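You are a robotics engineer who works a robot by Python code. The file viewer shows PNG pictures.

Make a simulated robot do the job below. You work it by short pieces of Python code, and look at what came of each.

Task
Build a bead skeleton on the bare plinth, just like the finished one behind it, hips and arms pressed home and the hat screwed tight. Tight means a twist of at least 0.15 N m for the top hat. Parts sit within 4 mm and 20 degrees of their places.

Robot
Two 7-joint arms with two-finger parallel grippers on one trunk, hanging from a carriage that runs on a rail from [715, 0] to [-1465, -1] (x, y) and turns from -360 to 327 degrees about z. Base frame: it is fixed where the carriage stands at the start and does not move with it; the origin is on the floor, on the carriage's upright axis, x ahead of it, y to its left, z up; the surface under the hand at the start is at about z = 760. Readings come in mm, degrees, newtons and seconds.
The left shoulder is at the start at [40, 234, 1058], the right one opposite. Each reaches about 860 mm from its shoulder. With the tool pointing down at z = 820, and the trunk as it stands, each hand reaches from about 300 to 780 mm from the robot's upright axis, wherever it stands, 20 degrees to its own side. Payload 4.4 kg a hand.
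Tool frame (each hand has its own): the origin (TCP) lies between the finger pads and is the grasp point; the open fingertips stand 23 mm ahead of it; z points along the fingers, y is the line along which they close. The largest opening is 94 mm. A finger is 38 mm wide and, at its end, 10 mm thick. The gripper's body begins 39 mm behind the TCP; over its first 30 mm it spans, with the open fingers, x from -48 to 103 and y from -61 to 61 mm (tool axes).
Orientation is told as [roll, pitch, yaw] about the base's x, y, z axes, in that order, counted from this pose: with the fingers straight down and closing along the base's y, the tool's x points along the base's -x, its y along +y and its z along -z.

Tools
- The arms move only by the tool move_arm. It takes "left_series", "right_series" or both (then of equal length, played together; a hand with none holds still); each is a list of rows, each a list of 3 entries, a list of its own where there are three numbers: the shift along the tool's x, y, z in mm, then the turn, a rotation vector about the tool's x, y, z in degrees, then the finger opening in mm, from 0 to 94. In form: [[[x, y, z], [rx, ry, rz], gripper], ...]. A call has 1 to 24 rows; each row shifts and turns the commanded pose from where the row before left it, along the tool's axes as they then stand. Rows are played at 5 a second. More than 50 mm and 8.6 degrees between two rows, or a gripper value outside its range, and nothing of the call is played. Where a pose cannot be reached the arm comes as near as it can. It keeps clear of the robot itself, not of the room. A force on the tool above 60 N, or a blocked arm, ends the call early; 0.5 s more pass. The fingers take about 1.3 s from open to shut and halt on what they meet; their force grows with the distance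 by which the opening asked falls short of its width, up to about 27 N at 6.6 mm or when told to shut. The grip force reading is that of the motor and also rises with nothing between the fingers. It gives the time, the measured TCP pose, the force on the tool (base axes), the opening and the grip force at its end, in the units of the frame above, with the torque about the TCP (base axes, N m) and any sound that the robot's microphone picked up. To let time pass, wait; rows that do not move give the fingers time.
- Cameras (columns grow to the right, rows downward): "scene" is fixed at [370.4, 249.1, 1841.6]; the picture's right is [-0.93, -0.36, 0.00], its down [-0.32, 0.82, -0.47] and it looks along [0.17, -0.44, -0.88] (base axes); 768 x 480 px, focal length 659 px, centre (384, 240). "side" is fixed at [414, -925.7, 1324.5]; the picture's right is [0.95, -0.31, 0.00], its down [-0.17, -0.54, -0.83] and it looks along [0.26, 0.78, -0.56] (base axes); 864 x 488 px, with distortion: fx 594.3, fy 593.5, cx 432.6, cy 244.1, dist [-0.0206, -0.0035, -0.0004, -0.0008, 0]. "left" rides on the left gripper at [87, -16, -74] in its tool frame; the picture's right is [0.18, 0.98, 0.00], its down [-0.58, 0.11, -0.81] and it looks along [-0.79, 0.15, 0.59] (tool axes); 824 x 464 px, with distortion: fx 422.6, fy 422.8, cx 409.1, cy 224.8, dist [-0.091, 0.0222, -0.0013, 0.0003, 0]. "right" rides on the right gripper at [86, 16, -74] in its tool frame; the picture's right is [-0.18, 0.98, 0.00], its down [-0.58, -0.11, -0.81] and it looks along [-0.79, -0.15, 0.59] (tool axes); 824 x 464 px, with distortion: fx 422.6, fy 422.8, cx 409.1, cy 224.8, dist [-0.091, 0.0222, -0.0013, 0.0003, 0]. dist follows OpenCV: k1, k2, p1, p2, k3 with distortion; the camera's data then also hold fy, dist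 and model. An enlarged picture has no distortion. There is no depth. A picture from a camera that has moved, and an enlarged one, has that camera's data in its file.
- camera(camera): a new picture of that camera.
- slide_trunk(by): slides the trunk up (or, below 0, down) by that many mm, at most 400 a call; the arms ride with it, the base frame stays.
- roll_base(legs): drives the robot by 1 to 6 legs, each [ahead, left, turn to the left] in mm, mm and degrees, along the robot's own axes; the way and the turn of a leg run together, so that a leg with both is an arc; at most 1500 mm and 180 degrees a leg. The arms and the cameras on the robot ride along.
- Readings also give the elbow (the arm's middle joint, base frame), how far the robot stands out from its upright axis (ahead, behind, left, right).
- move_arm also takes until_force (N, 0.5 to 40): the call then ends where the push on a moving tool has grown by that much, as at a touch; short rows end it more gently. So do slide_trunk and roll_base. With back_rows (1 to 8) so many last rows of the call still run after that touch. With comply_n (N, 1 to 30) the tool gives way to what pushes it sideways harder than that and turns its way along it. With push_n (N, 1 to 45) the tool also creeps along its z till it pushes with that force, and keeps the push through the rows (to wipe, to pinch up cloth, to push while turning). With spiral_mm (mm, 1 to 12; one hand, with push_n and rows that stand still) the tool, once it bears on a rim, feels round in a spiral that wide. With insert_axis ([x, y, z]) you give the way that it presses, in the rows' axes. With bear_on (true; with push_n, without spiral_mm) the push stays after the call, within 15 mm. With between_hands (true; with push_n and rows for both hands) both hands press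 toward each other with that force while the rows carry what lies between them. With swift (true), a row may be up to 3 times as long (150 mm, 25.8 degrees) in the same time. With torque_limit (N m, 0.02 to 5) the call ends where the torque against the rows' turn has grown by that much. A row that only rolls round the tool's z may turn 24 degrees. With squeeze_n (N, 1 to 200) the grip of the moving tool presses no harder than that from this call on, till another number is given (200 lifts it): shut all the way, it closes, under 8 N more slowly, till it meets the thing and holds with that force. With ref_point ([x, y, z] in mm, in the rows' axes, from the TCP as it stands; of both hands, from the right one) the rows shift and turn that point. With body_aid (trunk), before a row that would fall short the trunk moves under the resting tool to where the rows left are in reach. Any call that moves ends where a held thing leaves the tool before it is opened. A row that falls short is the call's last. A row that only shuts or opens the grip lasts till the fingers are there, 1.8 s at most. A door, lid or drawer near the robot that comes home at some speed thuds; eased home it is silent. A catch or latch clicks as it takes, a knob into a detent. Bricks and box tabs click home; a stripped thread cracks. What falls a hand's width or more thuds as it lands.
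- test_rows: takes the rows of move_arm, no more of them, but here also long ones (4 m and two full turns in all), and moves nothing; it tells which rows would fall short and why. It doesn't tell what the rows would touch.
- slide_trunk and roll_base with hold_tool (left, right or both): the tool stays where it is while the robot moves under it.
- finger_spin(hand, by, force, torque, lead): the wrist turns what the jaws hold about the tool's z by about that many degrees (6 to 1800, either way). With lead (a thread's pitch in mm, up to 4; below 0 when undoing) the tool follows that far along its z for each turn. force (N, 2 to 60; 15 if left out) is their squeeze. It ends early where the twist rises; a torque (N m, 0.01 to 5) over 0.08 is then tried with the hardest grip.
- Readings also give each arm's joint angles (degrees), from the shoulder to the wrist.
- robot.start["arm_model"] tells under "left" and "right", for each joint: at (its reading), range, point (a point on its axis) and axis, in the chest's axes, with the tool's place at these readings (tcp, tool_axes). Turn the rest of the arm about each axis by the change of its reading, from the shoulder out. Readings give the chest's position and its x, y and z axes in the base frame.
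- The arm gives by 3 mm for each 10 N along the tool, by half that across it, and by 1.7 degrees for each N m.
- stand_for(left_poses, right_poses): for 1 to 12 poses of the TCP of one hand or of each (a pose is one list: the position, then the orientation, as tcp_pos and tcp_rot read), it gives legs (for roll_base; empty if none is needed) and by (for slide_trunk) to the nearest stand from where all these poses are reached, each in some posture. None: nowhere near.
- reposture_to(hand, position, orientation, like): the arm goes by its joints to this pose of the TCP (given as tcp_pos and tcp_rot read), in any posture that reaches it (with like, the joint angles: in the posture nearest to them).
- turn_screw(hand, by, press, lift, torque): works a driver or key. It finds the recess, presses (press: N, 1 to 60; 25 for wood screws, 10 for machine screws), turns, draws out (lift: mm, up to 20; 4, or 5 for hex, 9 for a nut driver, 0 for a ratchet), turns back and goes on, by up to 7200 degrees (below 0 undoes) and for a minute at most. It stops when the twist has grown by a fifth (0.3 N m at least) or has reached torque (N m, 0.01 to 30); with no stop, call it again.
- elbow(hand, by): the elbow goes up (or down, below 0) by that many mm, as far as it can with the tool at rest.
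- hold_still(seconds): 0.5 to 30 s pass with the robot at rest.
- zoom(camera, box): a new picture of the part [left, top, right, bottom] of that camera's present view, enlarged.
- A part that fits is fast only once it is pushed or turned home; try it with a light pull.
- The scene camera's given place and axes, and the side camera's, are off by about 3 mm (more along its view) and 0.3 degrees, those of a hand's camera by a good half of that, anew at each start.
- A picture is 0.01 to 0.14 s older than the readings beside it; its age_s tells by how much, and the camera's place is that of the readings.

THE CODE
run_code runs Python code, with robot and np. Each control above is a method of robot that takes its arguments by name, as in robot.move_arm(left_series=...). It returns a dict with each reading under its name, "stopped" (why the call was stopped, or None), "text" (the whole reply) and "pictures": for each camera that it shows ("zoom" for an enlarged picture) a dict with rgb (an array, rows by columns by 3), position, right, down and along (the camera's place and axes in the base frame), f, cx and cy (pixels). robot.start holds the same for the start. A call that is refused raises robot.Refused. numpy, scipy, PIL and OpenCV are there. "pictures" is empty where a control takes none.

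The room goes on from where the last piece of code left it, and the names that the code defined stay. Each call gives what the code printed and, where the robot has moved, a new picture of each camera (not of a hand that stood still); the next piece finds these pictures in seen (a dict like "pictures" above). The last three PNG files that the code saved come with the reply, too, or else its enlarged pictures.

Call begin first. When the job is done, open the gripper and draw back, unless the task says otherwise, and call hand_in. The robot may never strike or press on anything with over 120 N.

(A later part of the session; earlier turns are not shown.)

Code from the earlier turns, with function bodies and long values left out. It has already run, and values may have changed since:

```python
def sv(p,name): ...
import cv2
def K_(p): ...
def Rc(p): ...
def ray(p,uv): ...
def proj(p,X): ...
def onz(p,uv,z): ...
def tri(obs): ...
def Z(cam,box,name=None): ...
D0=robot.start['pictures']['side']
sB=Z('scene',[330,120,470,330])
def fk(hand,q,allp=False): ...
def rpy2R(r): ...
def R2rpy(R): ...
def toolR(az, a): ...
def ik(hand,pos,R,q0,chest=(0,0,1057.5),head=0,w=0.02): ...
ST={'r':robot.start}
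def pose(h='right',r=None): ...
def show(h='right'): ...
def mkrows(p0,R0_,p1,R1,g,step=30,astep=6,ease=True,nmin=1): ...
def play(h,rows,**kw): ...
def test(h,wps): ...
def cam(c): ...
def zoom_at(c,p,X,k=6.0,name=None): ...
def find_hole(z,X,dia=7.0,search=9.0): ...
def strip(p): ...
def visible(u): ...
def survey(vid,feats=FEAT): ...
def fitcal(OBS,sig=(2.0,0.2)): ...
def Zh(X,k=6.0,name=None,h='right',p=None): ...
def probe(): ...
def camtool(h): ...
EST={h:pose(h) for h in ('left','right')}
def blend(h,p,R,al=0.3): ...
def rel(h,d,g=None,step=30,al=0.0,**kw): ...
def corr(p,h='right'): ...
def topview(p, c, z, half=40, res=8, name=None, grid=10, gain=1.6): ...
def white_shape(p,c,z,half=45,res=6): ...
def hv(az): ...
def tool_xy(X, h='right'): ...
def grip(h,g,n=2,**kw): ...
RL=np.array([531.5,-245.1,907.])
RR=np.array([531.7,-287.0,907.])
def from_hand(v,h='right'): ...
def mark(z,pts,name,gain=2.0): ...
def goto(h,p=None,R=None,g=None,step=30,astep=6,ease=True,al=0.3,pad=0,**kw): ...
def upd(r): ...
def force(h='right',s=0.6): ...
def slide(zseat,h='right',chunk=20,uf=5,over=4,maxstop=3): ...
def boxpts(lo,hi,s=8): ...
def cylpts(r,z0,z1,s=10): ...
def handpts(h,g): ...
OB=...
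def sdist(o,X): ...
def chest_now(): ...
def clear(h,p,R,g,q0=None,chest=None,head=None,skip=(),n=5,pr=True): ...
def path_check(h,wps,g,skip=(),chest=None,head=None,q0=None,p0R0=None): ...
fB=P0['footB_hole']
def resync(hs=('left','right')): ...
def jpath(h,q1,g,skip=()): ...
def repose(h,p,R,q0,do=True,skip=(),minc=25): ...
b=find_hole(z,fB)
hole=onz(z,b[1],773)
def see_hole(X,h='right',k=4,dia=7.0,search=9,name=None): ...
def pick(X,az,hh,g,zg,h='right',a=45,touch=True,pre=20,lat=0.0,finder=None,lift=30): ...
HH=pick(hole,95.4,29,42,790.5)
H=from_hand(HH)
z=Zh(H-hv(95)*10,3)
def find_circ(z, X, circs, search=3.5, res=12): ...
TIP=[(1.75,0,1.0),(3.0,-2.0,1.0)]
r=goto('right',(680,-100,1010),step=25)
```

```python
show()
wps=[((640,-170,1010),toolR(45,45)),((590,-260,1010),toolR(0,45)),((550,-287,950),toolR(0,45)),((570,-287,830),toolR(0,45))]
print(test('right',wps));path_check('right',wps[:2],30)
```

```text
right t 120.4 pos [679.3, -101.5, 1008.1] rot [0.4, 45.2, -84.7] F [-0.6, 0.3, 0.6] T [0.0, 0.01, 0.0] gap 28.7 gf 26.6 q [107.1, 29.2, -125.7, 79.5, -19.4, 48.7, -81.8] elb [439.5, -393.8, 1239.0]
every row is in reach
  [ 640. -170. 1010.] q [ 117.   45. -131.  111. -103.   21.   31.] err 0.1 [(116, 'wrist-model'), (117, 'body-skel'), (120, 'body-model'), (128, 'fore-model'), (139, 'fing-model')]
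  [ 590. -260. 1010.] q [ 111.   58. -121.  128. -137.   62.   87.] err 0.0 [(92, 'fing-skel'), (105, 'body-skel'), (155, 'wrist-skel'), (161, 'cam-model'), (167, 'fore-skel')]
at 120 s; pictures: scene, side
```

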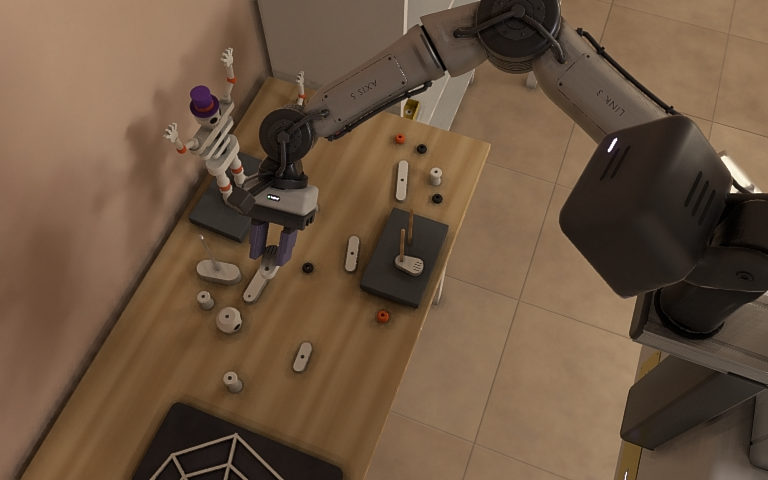

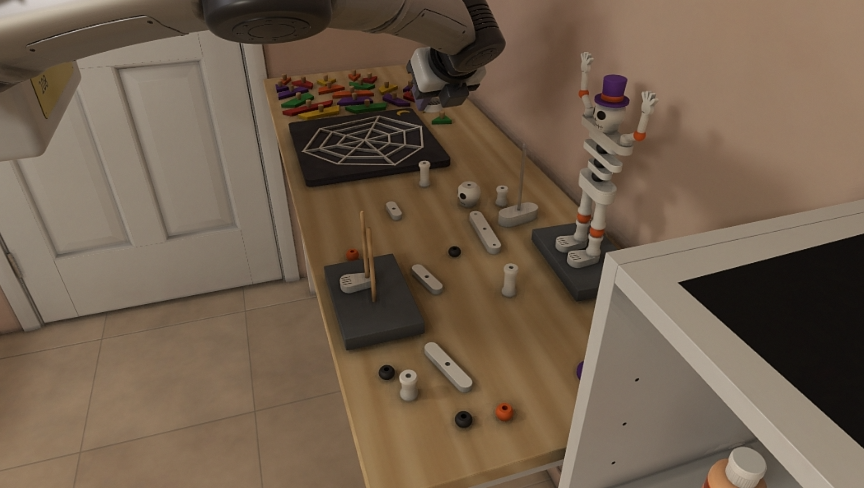

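```python
r=goto('right',*wps[0],astep=4);r=goto('right',*wps[1],astep=4);show()
r=upd(robot.roll_base(legs=[[-70,0,0]]));resync();print(r['robot x, y, heading'],r['chest position'])
print(test('right',[((480,-287,950),toolR(0,45)),((501,-287,950),toolR(0,45)),((501,-287,825),toolR(0,45))]))
r=goto('right',(480,-287,975),toolR(0,45),step=20,al=0.5);r=goto('right',(480,-287,950),toolR(0,45),step=6,pad=2);show()
z=Zh(RR,5);T,sc=find_circ(z,RR,TIP);print(T,sc)
mark(z,[(T,3.5,(255,0,0)),(T-[0,0,2],6,(0,255,0))],'z1.png')
H=from_hand(HH);z=Zh(H,5);H2,sc=find_circ(z,H,[(3.5,0,1)],2);print(tool_xy(H2),sc,HH)
```

```text
right t 128.0 pos [591.4, -260.2, 1008.3] rot [-0.3, 44.9, 179.7] F [-0.6, -0.7, -0.2] T [0.01, -0.01, 0.04] gap 28.7 gf 27.7 q [73.8, 60.5, -77.6, 127.7, -139.0, 75.7, 70.4] elb [314.3, -546.4, 1109.1]
[1.4, -0.4, -0.3] [0.7, 0.7, 1161.5]
every row is in reach
right t 132.5 pos [481.9, -286.1, 950.0] rot [0.2, 45.2, -180.0] F [-0.8, -0.3, -0.5] T [0.0, 0.0, 0.0] gap 28.7 gf 26.5 q [64.8, 66.9, -79.9, 132.1, -149.1, 70.2, 73.8] elb [199.6, -565.6, 1093.3]
[ 530.37 -286.5   907.  ] 8.4719820022583
[ 30.38   0.18 -17.71] 7.1611647605896 [ 30.38   0.1  -17.71]
at 133 s; pictures: scene, right, left, side, z1.png
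```

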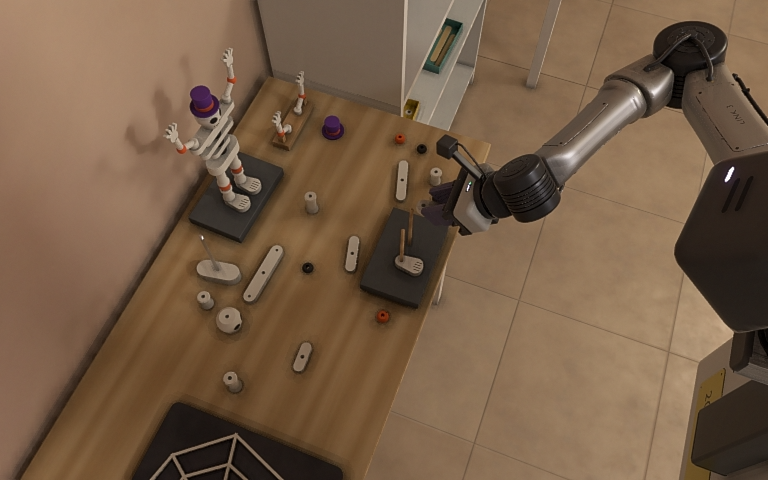

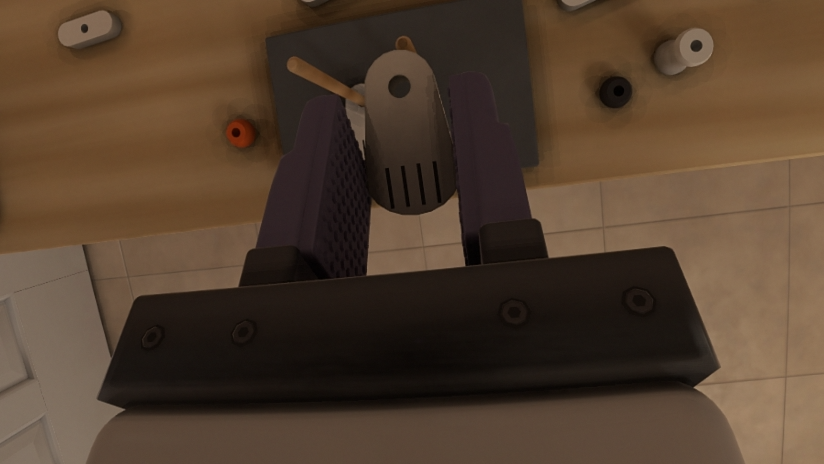

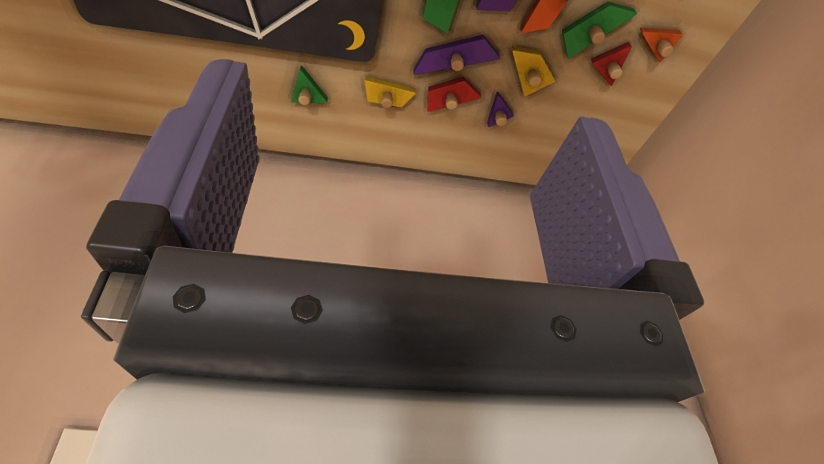

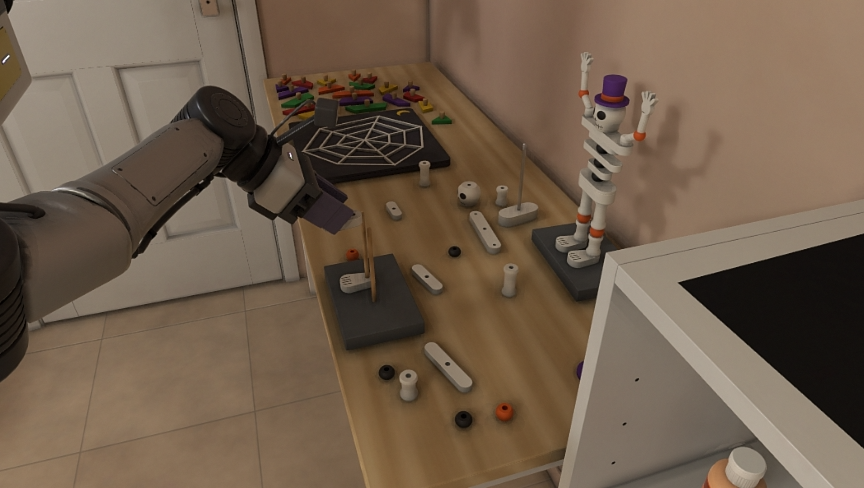

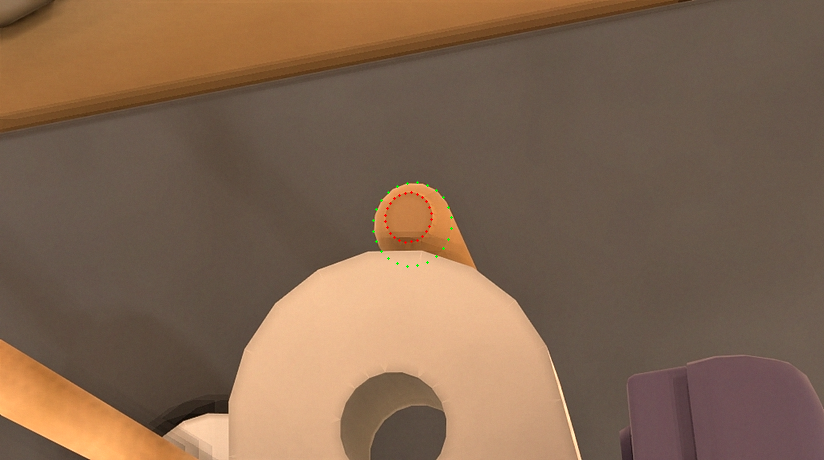

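```python
z=Zh(RL,5);TL,sc=find_circ(z,RL,TIP);print(TL,sc,TL-T)
off=T-TL
d=T-from_hand(HH);r=rel('right',(d[0],d[1],0),step=8)
r=rel('right',(0,0,907+3+30.6-EST['right'][0][2]),step=3,until_force=2.5,pad=1)
z=Zh(TL,5);TL2,sc=find_circ(z,TL,TIP);T2=TL2+off;d=T2-from_hand(HH);print(TL2,sc,d)
H=from_hand(HH);z=Zh(H,6);mark(z,[(H,7,(0,255,0)),(H-[0,0,13],7,(0,255,255)),(T2,3.5,(255,0,0))],'z1.png')
if np.linalg.norm(d[:2])<2:
    rel('right',(d[0],d[1],0))
    r=rel('right',(0,0,-20),step=1.5,until_force=4,ease=False,pad=2);show();print(r.get('right_mean force'))
    H=from_hand(HH);z=Zh(H,6);mark(z,[(H,7,(0,255,0)),([H[0],H[1],907],3.4,(255,0,0))],'z2.png')
```

```text
[ 530.25 -244.43  907.  ] 9.291244506835938 [-0.12 42.07  0.  ]
[ 531.33 -244.35  907.  ] 8.970885276794434 [  1.08   0.08 -15.89]
right t 139.0 pos [499.8, -287.7, 921.6] rot [0.1, 45.2, -179.9] F [1.1, 2.0, 0.1] T [0.01, -0.05, 0.04] gap 28.7 gf 27.5 q [62.8, 64.6, -81.6, 127.0, -152.4, 66.4, 74.0] elb [211.1, -558.0, 1079.7]
[1.74, 0.99, 0.91]
at 139 s; pictures: scene, right, side, z1.png, z2.png
```

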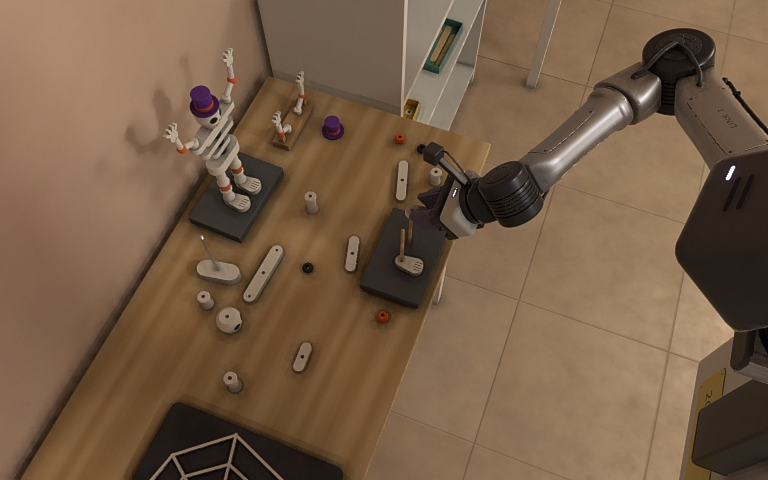

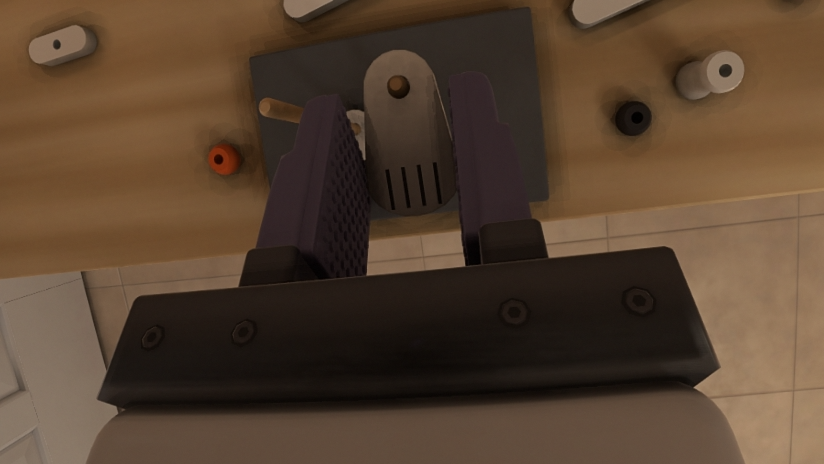

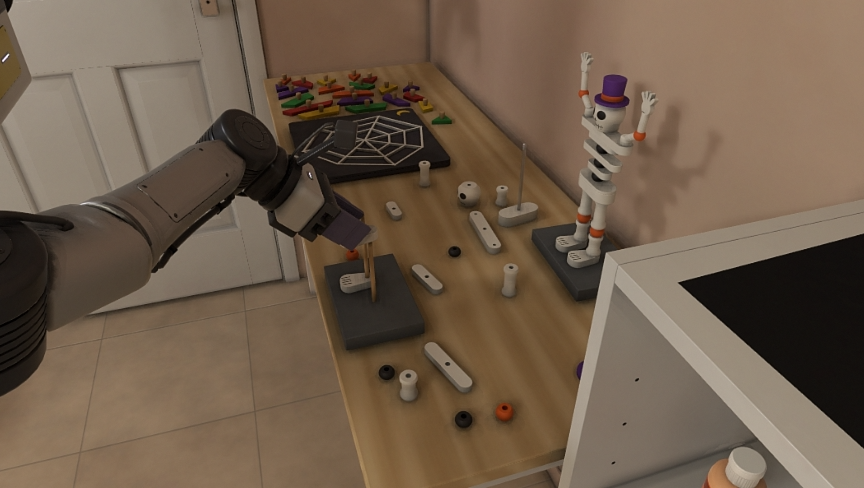

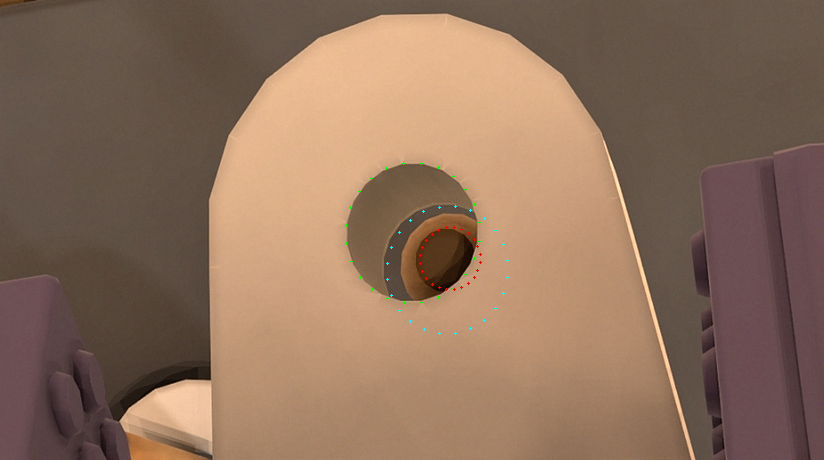

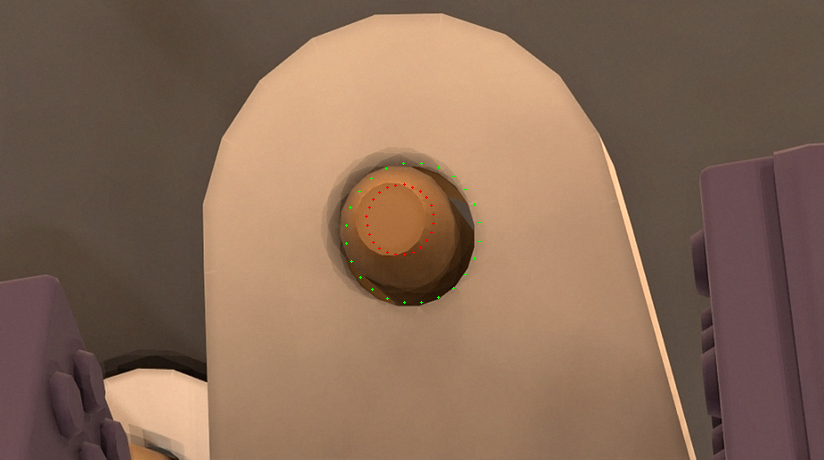

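```python
rel('right',(0.4,0.4,0))
print(slide(829,over=1.5,maxstop=5))
show()
r=grip('right',36,3)
r=rel('right',(0,0,20),step=6,until_force=5)
r=rel('right',(-12,0,30),step=10)
r=rel('right',(0,0,90),g=44,step=25)
r=rel('right',(0,20,0),g=70,pad=2);show()
z=Zh([520,-266,795],2.5);topview(z,[520,-266,795],795,45,8,'z1.png')
zoom_at('side',D0,[525,-265,800],6,'z2.png')
```

```text
STOPPED: stopped in row 5 (right hand): the force on the tool changed by as much as was asked; the comma
  z [ 501.47 -286.07  909.7 ] [ 500.3 -286.9  909.7] [-1.17 -0.28  0.21]
STOPPED: stopped in row 7 (right hand): the force on the tool changed by as much as was asked; the comma
  z [ 501.23 -286.13  897.9 ] [ 501.  -287.1  897.8] [-1.46 -0.4   0.28]
STOPPED: stopped in row 3 (right hand): the force on the tool changed by as much as was asked; the comma
  z [ 500.94 -286.21  895.1 ] [ 500.8 -286.7  895.2] [-0.36 -0.23 -0.48]
STOPPED: stopped in row 3 (right hand): the force on the tool changed by as much as was asked; the comma
  z [ 500.94 -286.21  895.7 ] [ 500.8 -286.8  895.8] [ 0.02 -0.07 -0.34]
STOPPED: stopped in row 3 (right hand): the force on the tool changed by as much as was asked; the comma
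  z [ 500.94 -286.21  895.3 ] [ 500.7 -287.   895.3] [-0.1  -0.13  0.02]
  gave up
None
right t 149.7 pos [500.7, -287.0, 895.3] rot [0.2, 45.2, -179.9] F [0.2, -0.7, 1.0] T [-0.01, 0.05, -0.03] gap 28.8 gf 26.9 q [58.8, 63.4, -81.5, 124.8, -156.5, 64.7, 75.2] elb [211.0, -554.9, 1064.3]
right t 156.2 pos [487.4, -266.0, 1034.5] rot [0.3, 45.1, -179.8] F [0.2, 0.6, -0.4] T [-0.01, -0.02, -0.01] gap 70.0 gf 0.1 q [72.2, 63.6, -72.4, 133.9, -136.7, 80.1, 70.0] elb [227.2, -558.6, 1114.5]
at 156 s; pictures: scene, right, side, z1.png, z2.png
```

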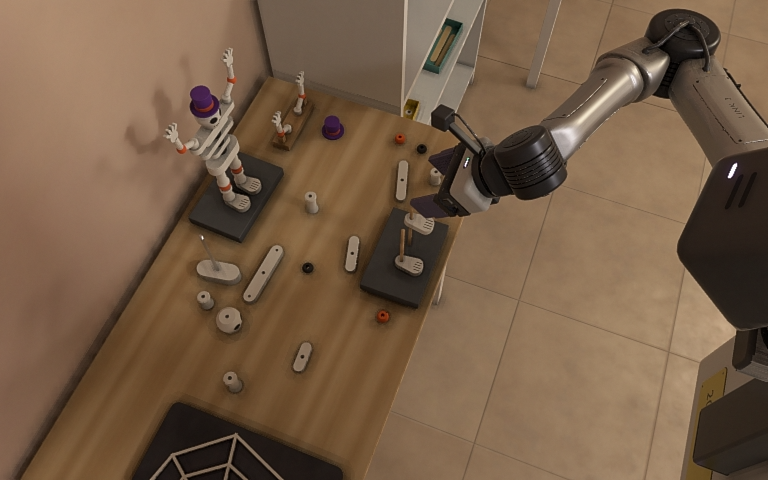

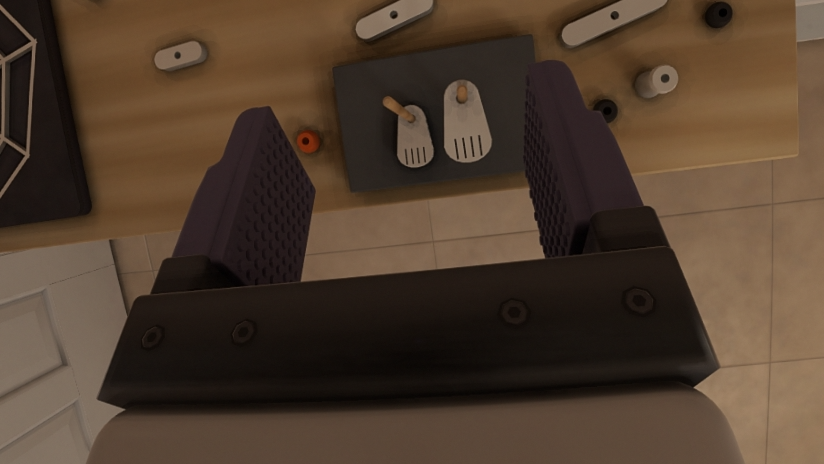

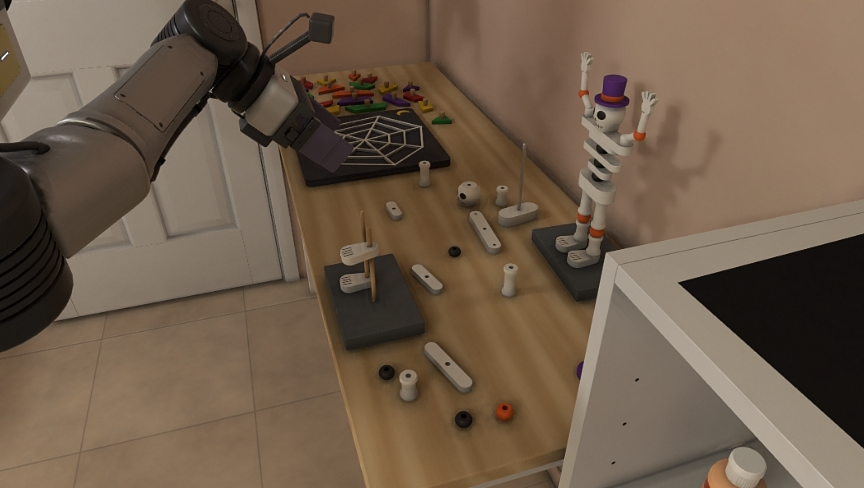

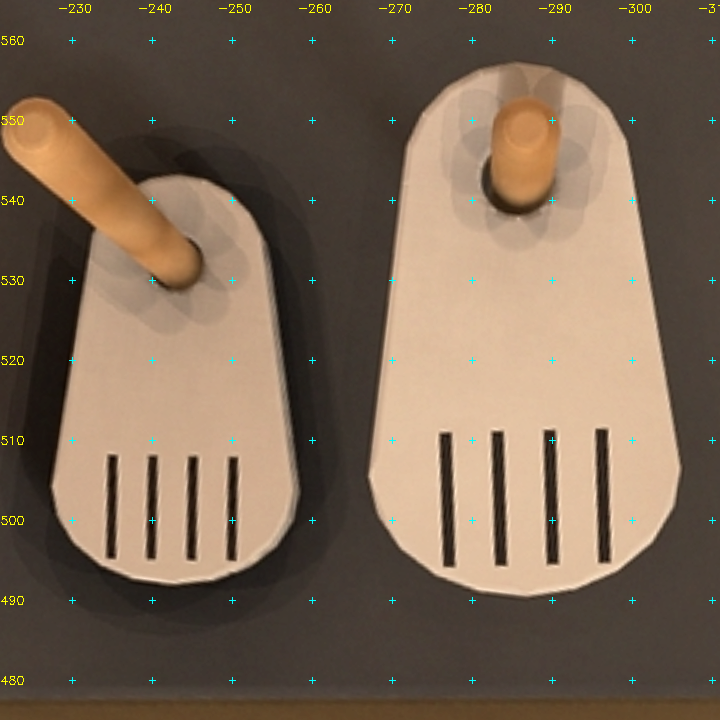

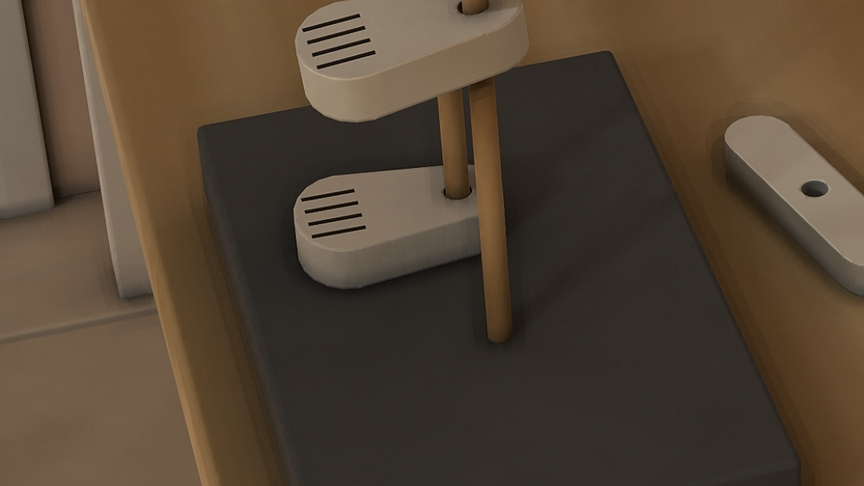

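```python
def plinth_shift():
    s=Z('scene',[330,120,470,330]);out=[]
    for (u,v) in [(293,380),(424,424),(369,201),(495,241)]:
        a=cv2.cvtColor(sB['rgb'][v-16:v+16,u-16:u+16],cv2.COLOR_RGB2GRAY);b=cv2.cvtColor(s['rgb'][v-40:v+40,u-40:u+40],cv2.COLOR_RGB2GRAY)
        m=cv2.matchTemplate(cv2.resize(b,None,fx=4,fy=4),cv2.resize(a,None,fx=4,fy=4),cv2.TM_CCOEFF_NORMED);_,mx,_,loc=cv2.minMaxLoc(m)
        d=onz(s,(u+loc[0]/4-24,v+loc[1]/4-24),783)-onz(s,(u,v),783);out.append((d[:2].round(1).tolist(),round(mx,2)))
    print('plinth shift',out)
plinth_shift()
r=goto('right',(522,-287,975),toolR(0,45),g=12,step=15,al=0.4)
r=goto('right',(527,-287,945),toolR(0,45),step=6,pad=2);show()
z=Zh(RL,5);TL,sc=find_circ(z,RL,TIP);print(TL,sc,tool_xy(TL+off))
z=Zh(RR,3);mark(z,[(TL+off,3.5,(255,0,0))],'z1.png')
```

```text
plinth shift [([-4.8, 2.6], 0.93), ([-0.1, 0.4], 0.98), ([-0.4, 0.4], 0.91), ([0.0, 0.0], 0.99)]
right t 159.7 pos [525.6, -287.2, 943.9] rot [0.3, 44.9, -179.6] F [-0.3, -0.9, 0.0] T [0.02, -0.01, 0.01] gap 11.6 gf 0.1 q [63.7, 62.3, -77.4, 123.4, -147.5, 67.6, 69.3] elb [223.3, -551.5, 1083.2]
[ 531.58 -245.18  907.  ] 6.326388359069824 [  5.12  -0.2  -37.67]
at 160 s; pictures: scene, right, side, z1.png
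```

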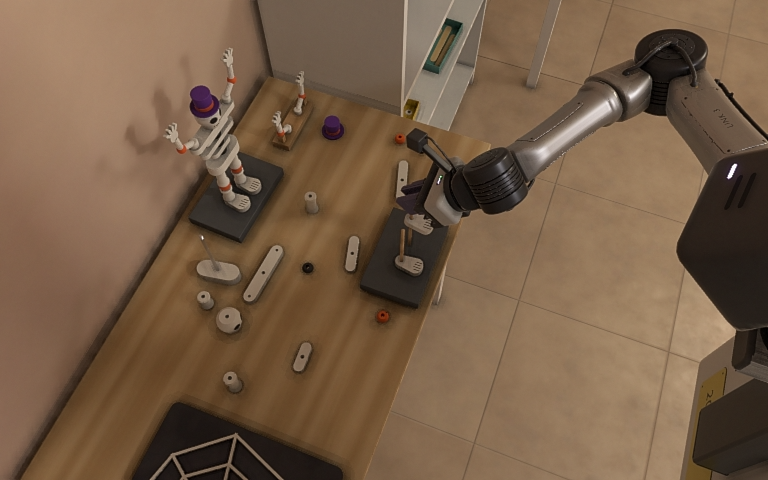

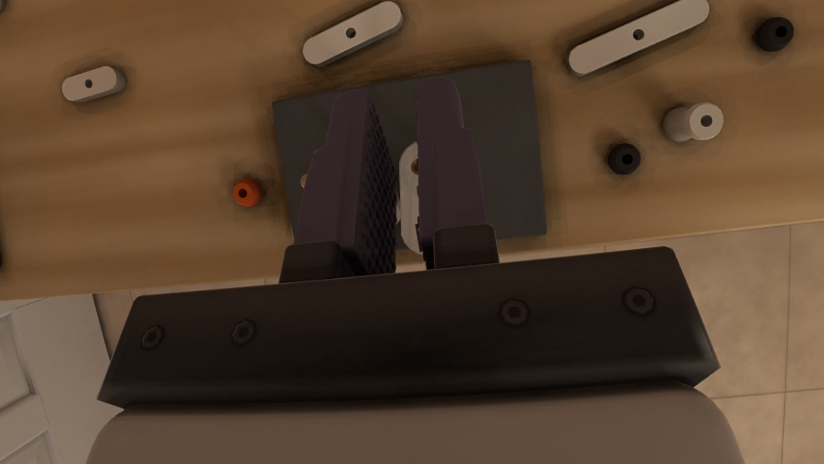

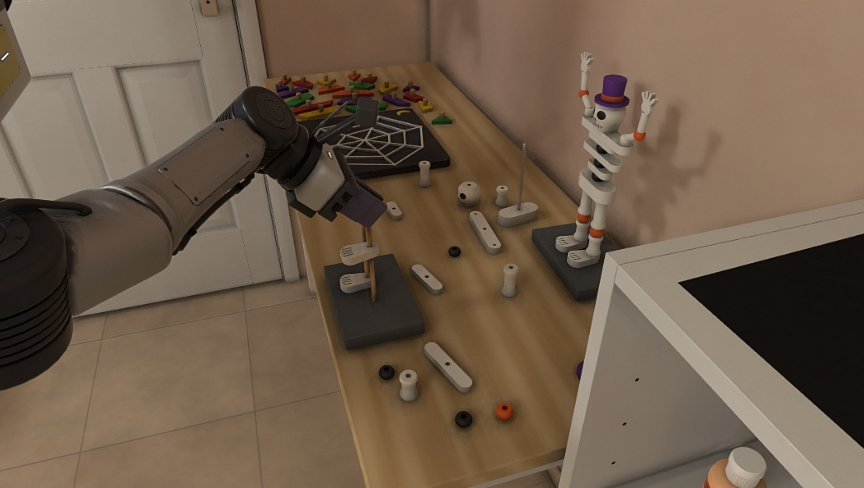

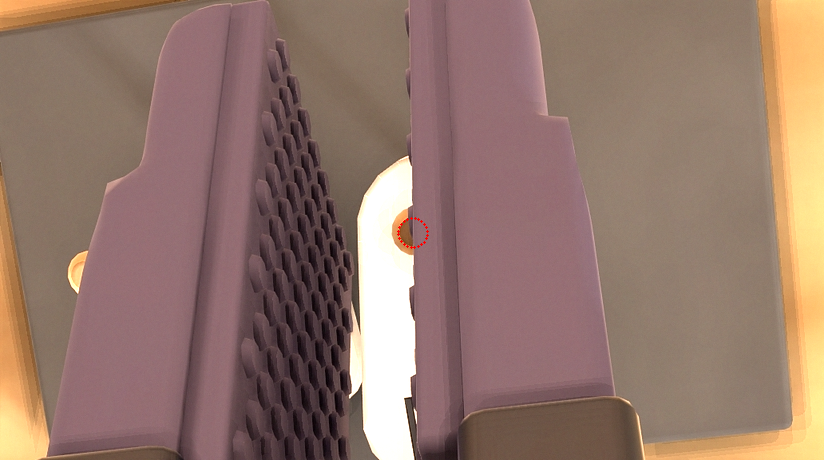

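```python
rel('right',(2.0,-0.2,0))
r=rel('right',(0,0,-30),step=3,until_force=4,ease=False);print(EST['right'][0],force())
if not r['stopped']:
    r=rel('right',(0,0,-30),step=2,until_force=4,ease=False);print(EST['right'][0],force())
zoom_at('side',D0,[525,-275,840],4,'z2.png');show()
```

```text
[ 528.58 -287.26  914.67] [0.06 0.   0.21]
[ 528.58 -287.26  884.67] [-0.13 -0.37 -0.19]
right t 167.3 pos [528.0, -285.3, 884.3] rot [0.3, 44.8, -179.8] F [0.3, 0.9, 0.1] T [0.01, 0.01, -0.02] gap 11.6 gf 0.0 q [58.7, 60.4, -80.6, 118.9, -155.1, 62.5, 72.6] elb [222.8, -546.9, 1055.0]
at 167 s; pictures: scene, right, side, z2.png
```

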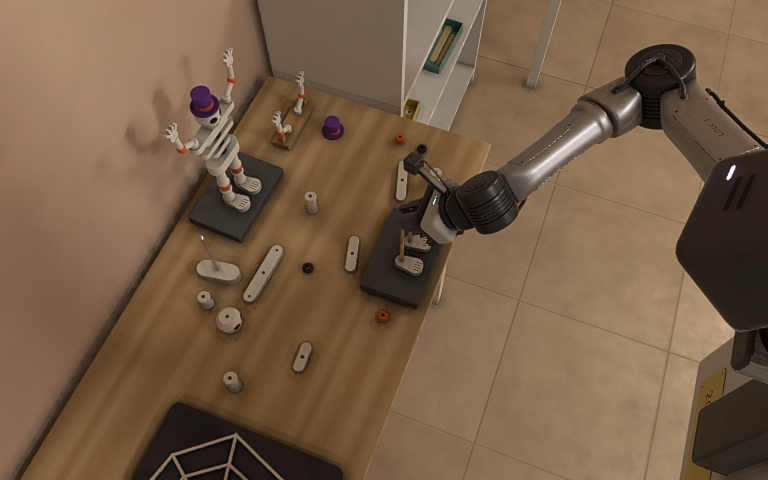

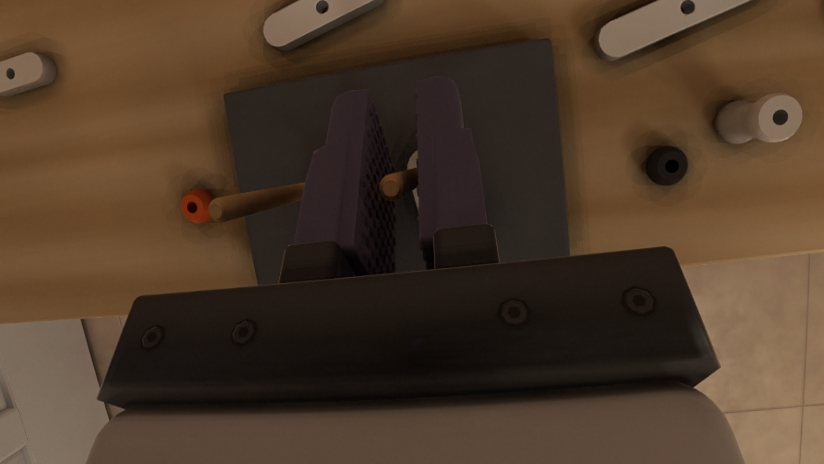

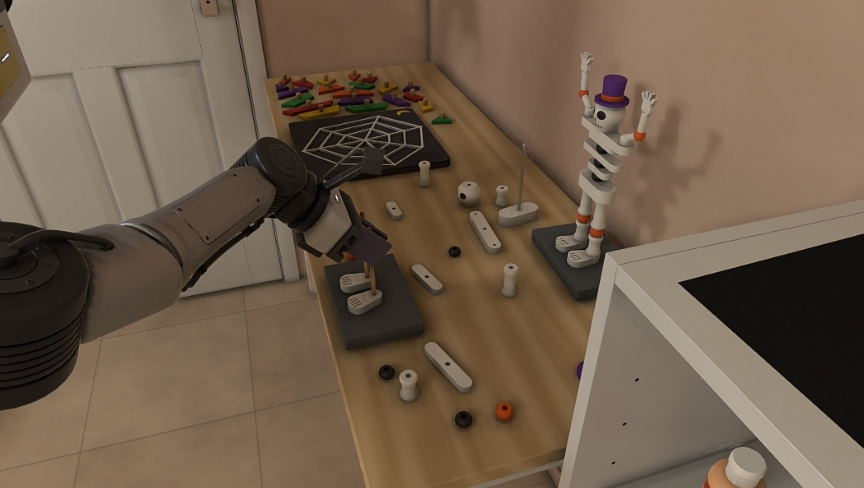

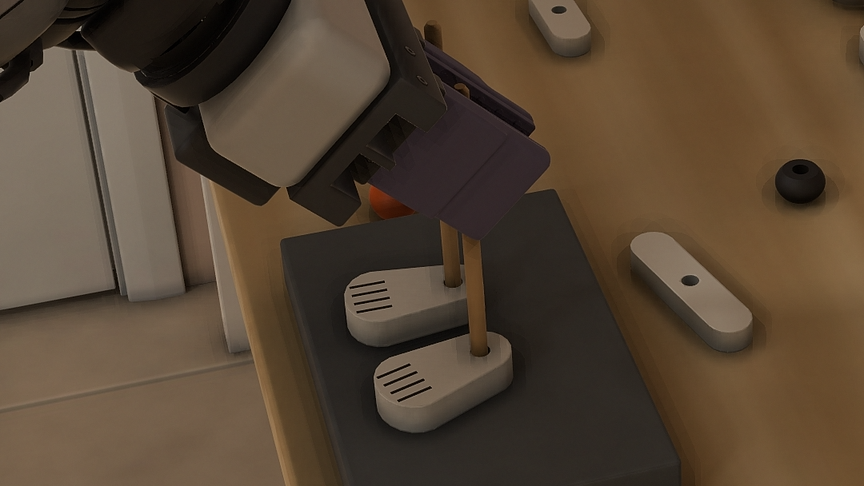

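```python
r=rel('right',(0,0,60),step=10)
r=goto('right',(488,-285,945),toolR(0,45),g=80,step=15,pad=2)
z=Zh([515,-272,796],2.0);topview(z,[515,-272,796],796,50,8,'z1.png',gain=1.4)
z=Zh(RL,5);print(find_circ(z,RL,TIP))
```

```text
(array([ 529.5 , -244.35,  907.  ]), 11.229671478271484)
at 170 s; pictures: scene, right, side, z1.png
```

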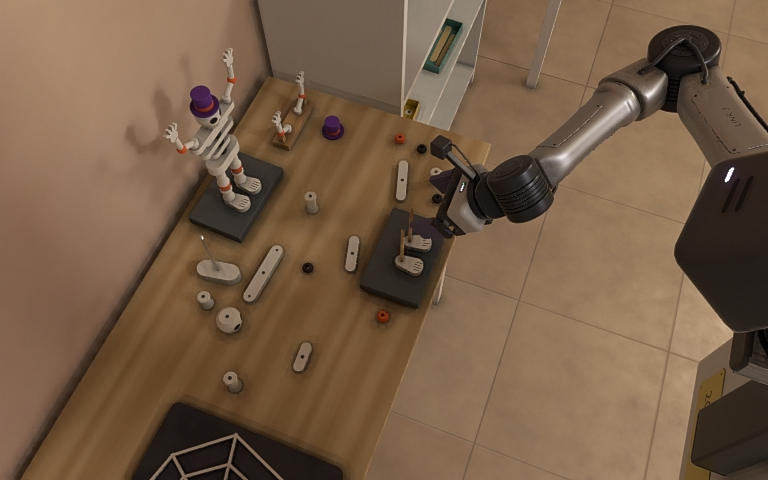

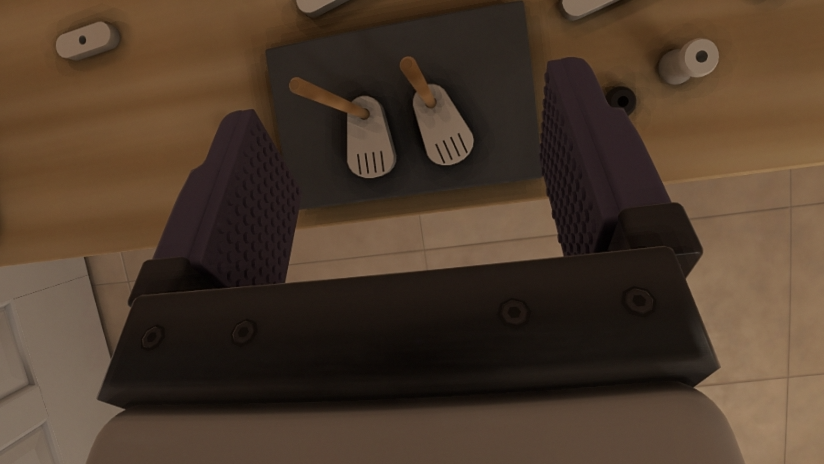

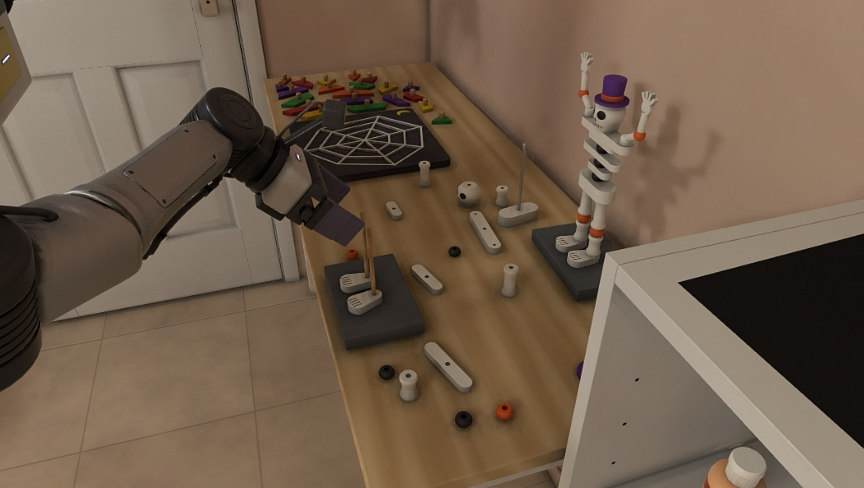

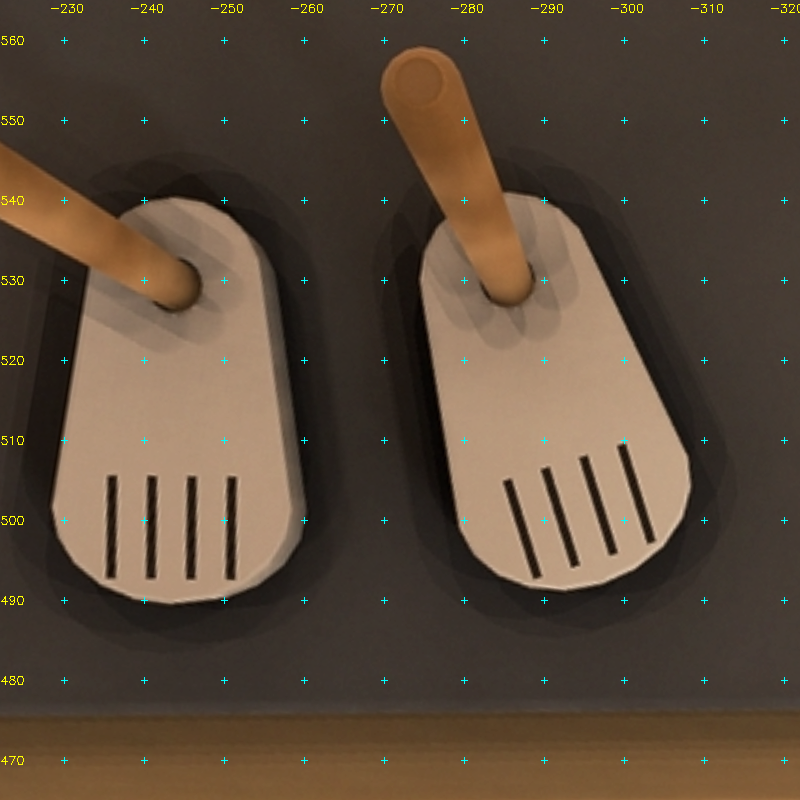

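```python
print(test('right',[((499,-269,945),toolR(0,45)),((499,-269,815),toolR(0,45))]))
r=goto('right',(499,-269,900),toolR(0,45),g=94,step=12,al=0.1)
r=goto('right',(499,-269,832),step=5,until_force=4,al=0.1);show()
z=Zh([515,-268,796],1.3);topview(z,[515,-268,796],796,55,7,'z1.png',gain=1.4);print(EST['right'][0])
```

```text
right hand would fall short: row 2 (row 2: joint 5 at its end (1 is at the shoulder); short by 22.0 mm and 0.0 degrees; another posture of the arm reaches the last pose; with body_aid the robot looks for a place from which the rows are in reach)
right t 175.5 pos [500.5, -268.5, 833.9] rot [-0.3, 44.7, 179.8] F [-0.3, 0.2, -0.2] T [0.0, 0.0, 0.01] gap 94.1 gf 0.0 q [39.0, 56.4, -65.8, 119.8, -164.1, 65.0, 69.7] elb [195.1, -529.8, 993.4]
[ 499.15 -268.95  832.19]
at 176 s; pictures: scene, right, side, z1.png
```

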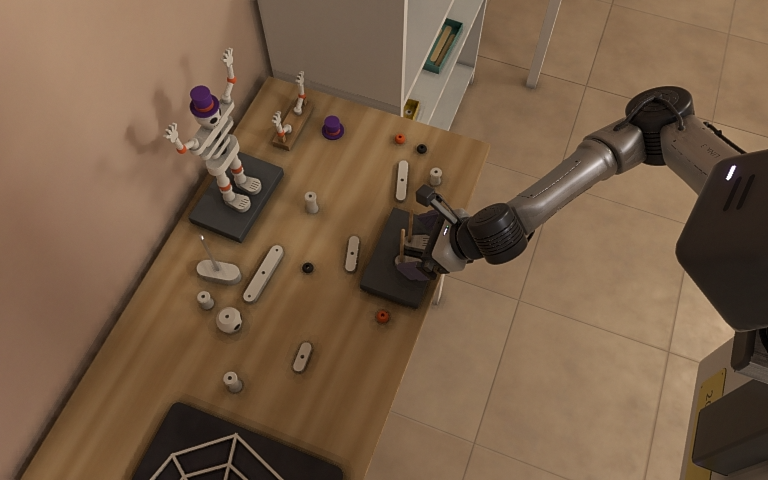

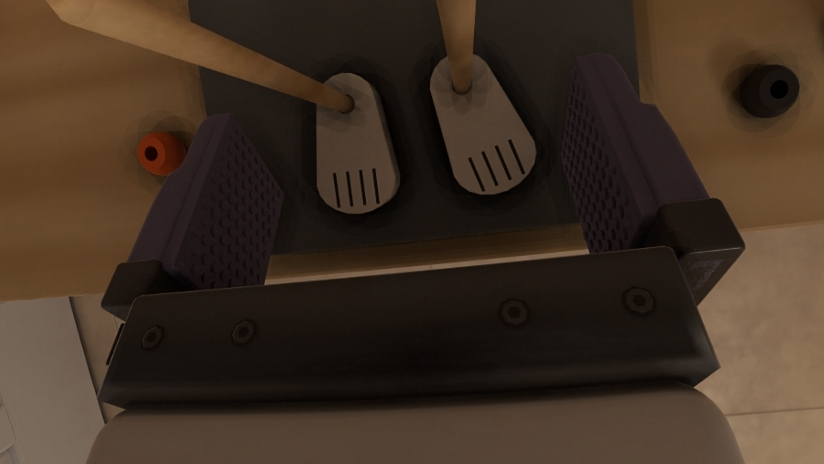

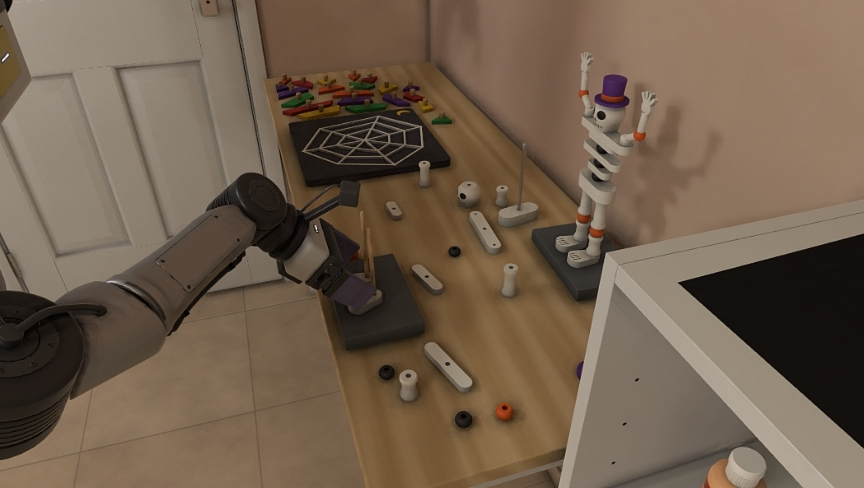

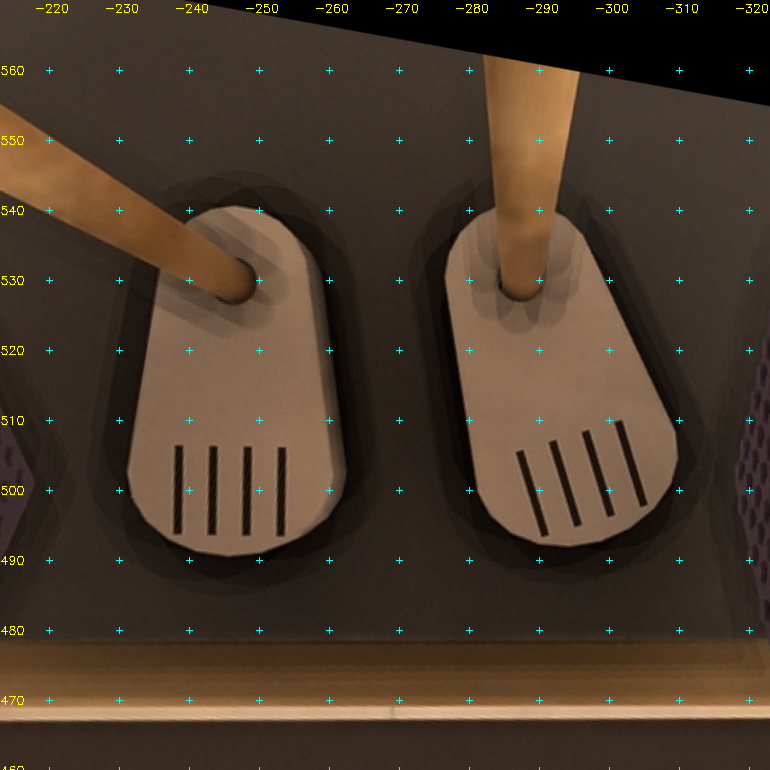

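```python
r=upd(robot.elbow(hand='right',by=110));show()
tt=test('right',[(pose()[0]+[0,0,-20],pose()[1])]);print(tt)
z=Zh([515,-268,796],1.3);topview(z,[515,-268,796],796,55,7,'z1.png',gain=1.4);print(EST['right'][0])
```

```text
right t 176.4 pos [500.5, -268.7, 834.1] rot [-0.3, 44.8, 179.7] F [-0.1, 0.6, -0.4] T [-0.01, 0.03, 0.01] gap 94.1 gf 0.0 q [45.6, 57.7, -74.3, 119.7, -164.3, 63.8, 74.5] elb [207.3, -534.6, 1010.5]
right hand would fall short: row 1 (row 1: joint 5 at its end (1 is at the shoulder); short by 14.0 mm and 0.0 degrees; another posture of the arm reaches the last pose; with body_aid the robot looks for a place from which the rows are in reach)
[ 499.15 -268.95  832.19]
at 176 s; pictures: scene, side, z1.png
```

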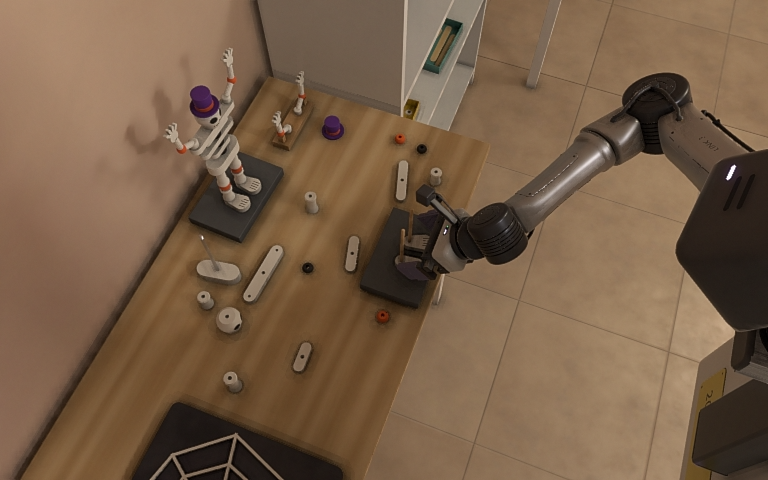

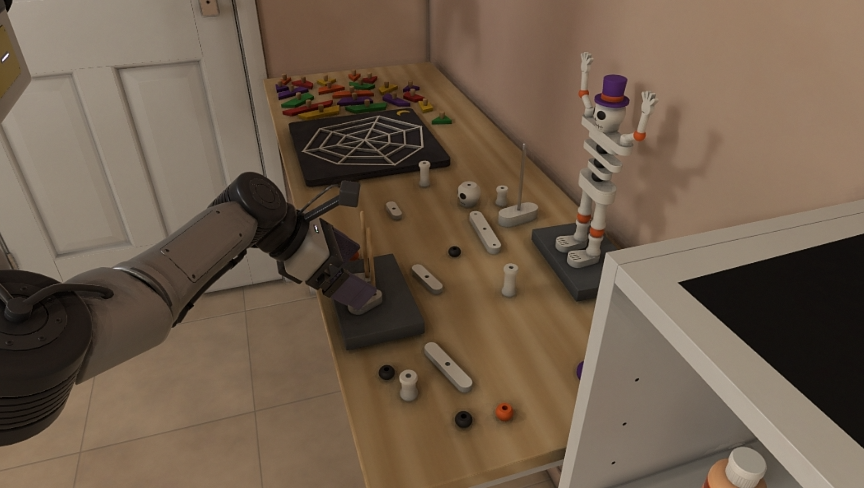

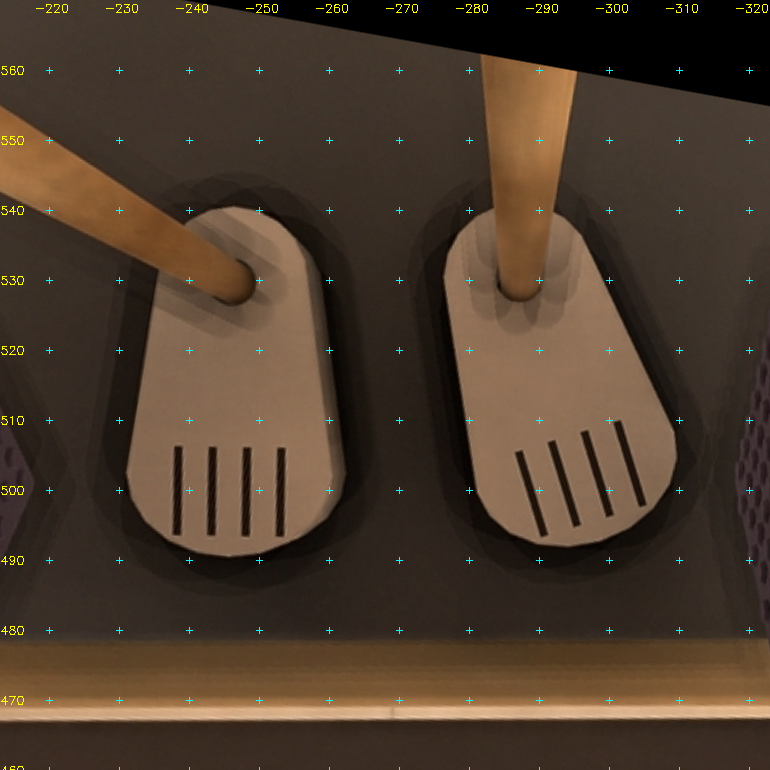

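```python
def trunk(dz,h='right',**kw):
    c0=ST['r']['chest position'][2];t0=ST['r']['trunk travel left (down, up)'];z0=pose(h)[0][2]
    r=upd(robot.slide_trunk(by=float(dz),**kw))
    d=dz if not r['stopped'] else pose(h)[0][2]-EST[h][0][2]
    for k in EST: EST[k]=(EST[k][0]+[0,0,d],EST[k][1])
    return r
r=trunk(-16,until_force=4);show();print(r['chest position'],r['trunk travel left (down, up)'])
r=rel('right',(0,2.3,0));show()
z=Zh([515,-268,796],1.3);topview(z,[515,-268,796],796,55,7,'z1.png',gain=1.4);print(EST['right'][0])
```

```text
right t 178.0 pos [500.5, -267.9, 819.5] rot [-0.3, 44.8, 179.8] F [-0.6, 0.0, -0.2] T [-0.03, -0.02, 0.0] gap 94.1 gf 0.0 q [46.6, 57.8, -75.7, 119.6, -164.5, 63.4, 75.3] elb [208.3, -535.7, 997.9]
[0.1, -0.8, 1149.8] [-363.0, 407.0]
right t 178.6 pos [499.6, -265.6, 819.5] rot [-0.5, 44.8, 179.8] F [0.2, -0.1, -0.3] T [0.01, 0.01, 0.0] gap 94.1 gf 0.2 q [46.0, 57.4, -74.7, 119.9, -164.3, 64.1, 74.7] elb [210.2, -536.6, 994.8]
[ 499.15 -266.65  816.19]
at 179 s; pictures: scene, right, left, side, z1.png
```

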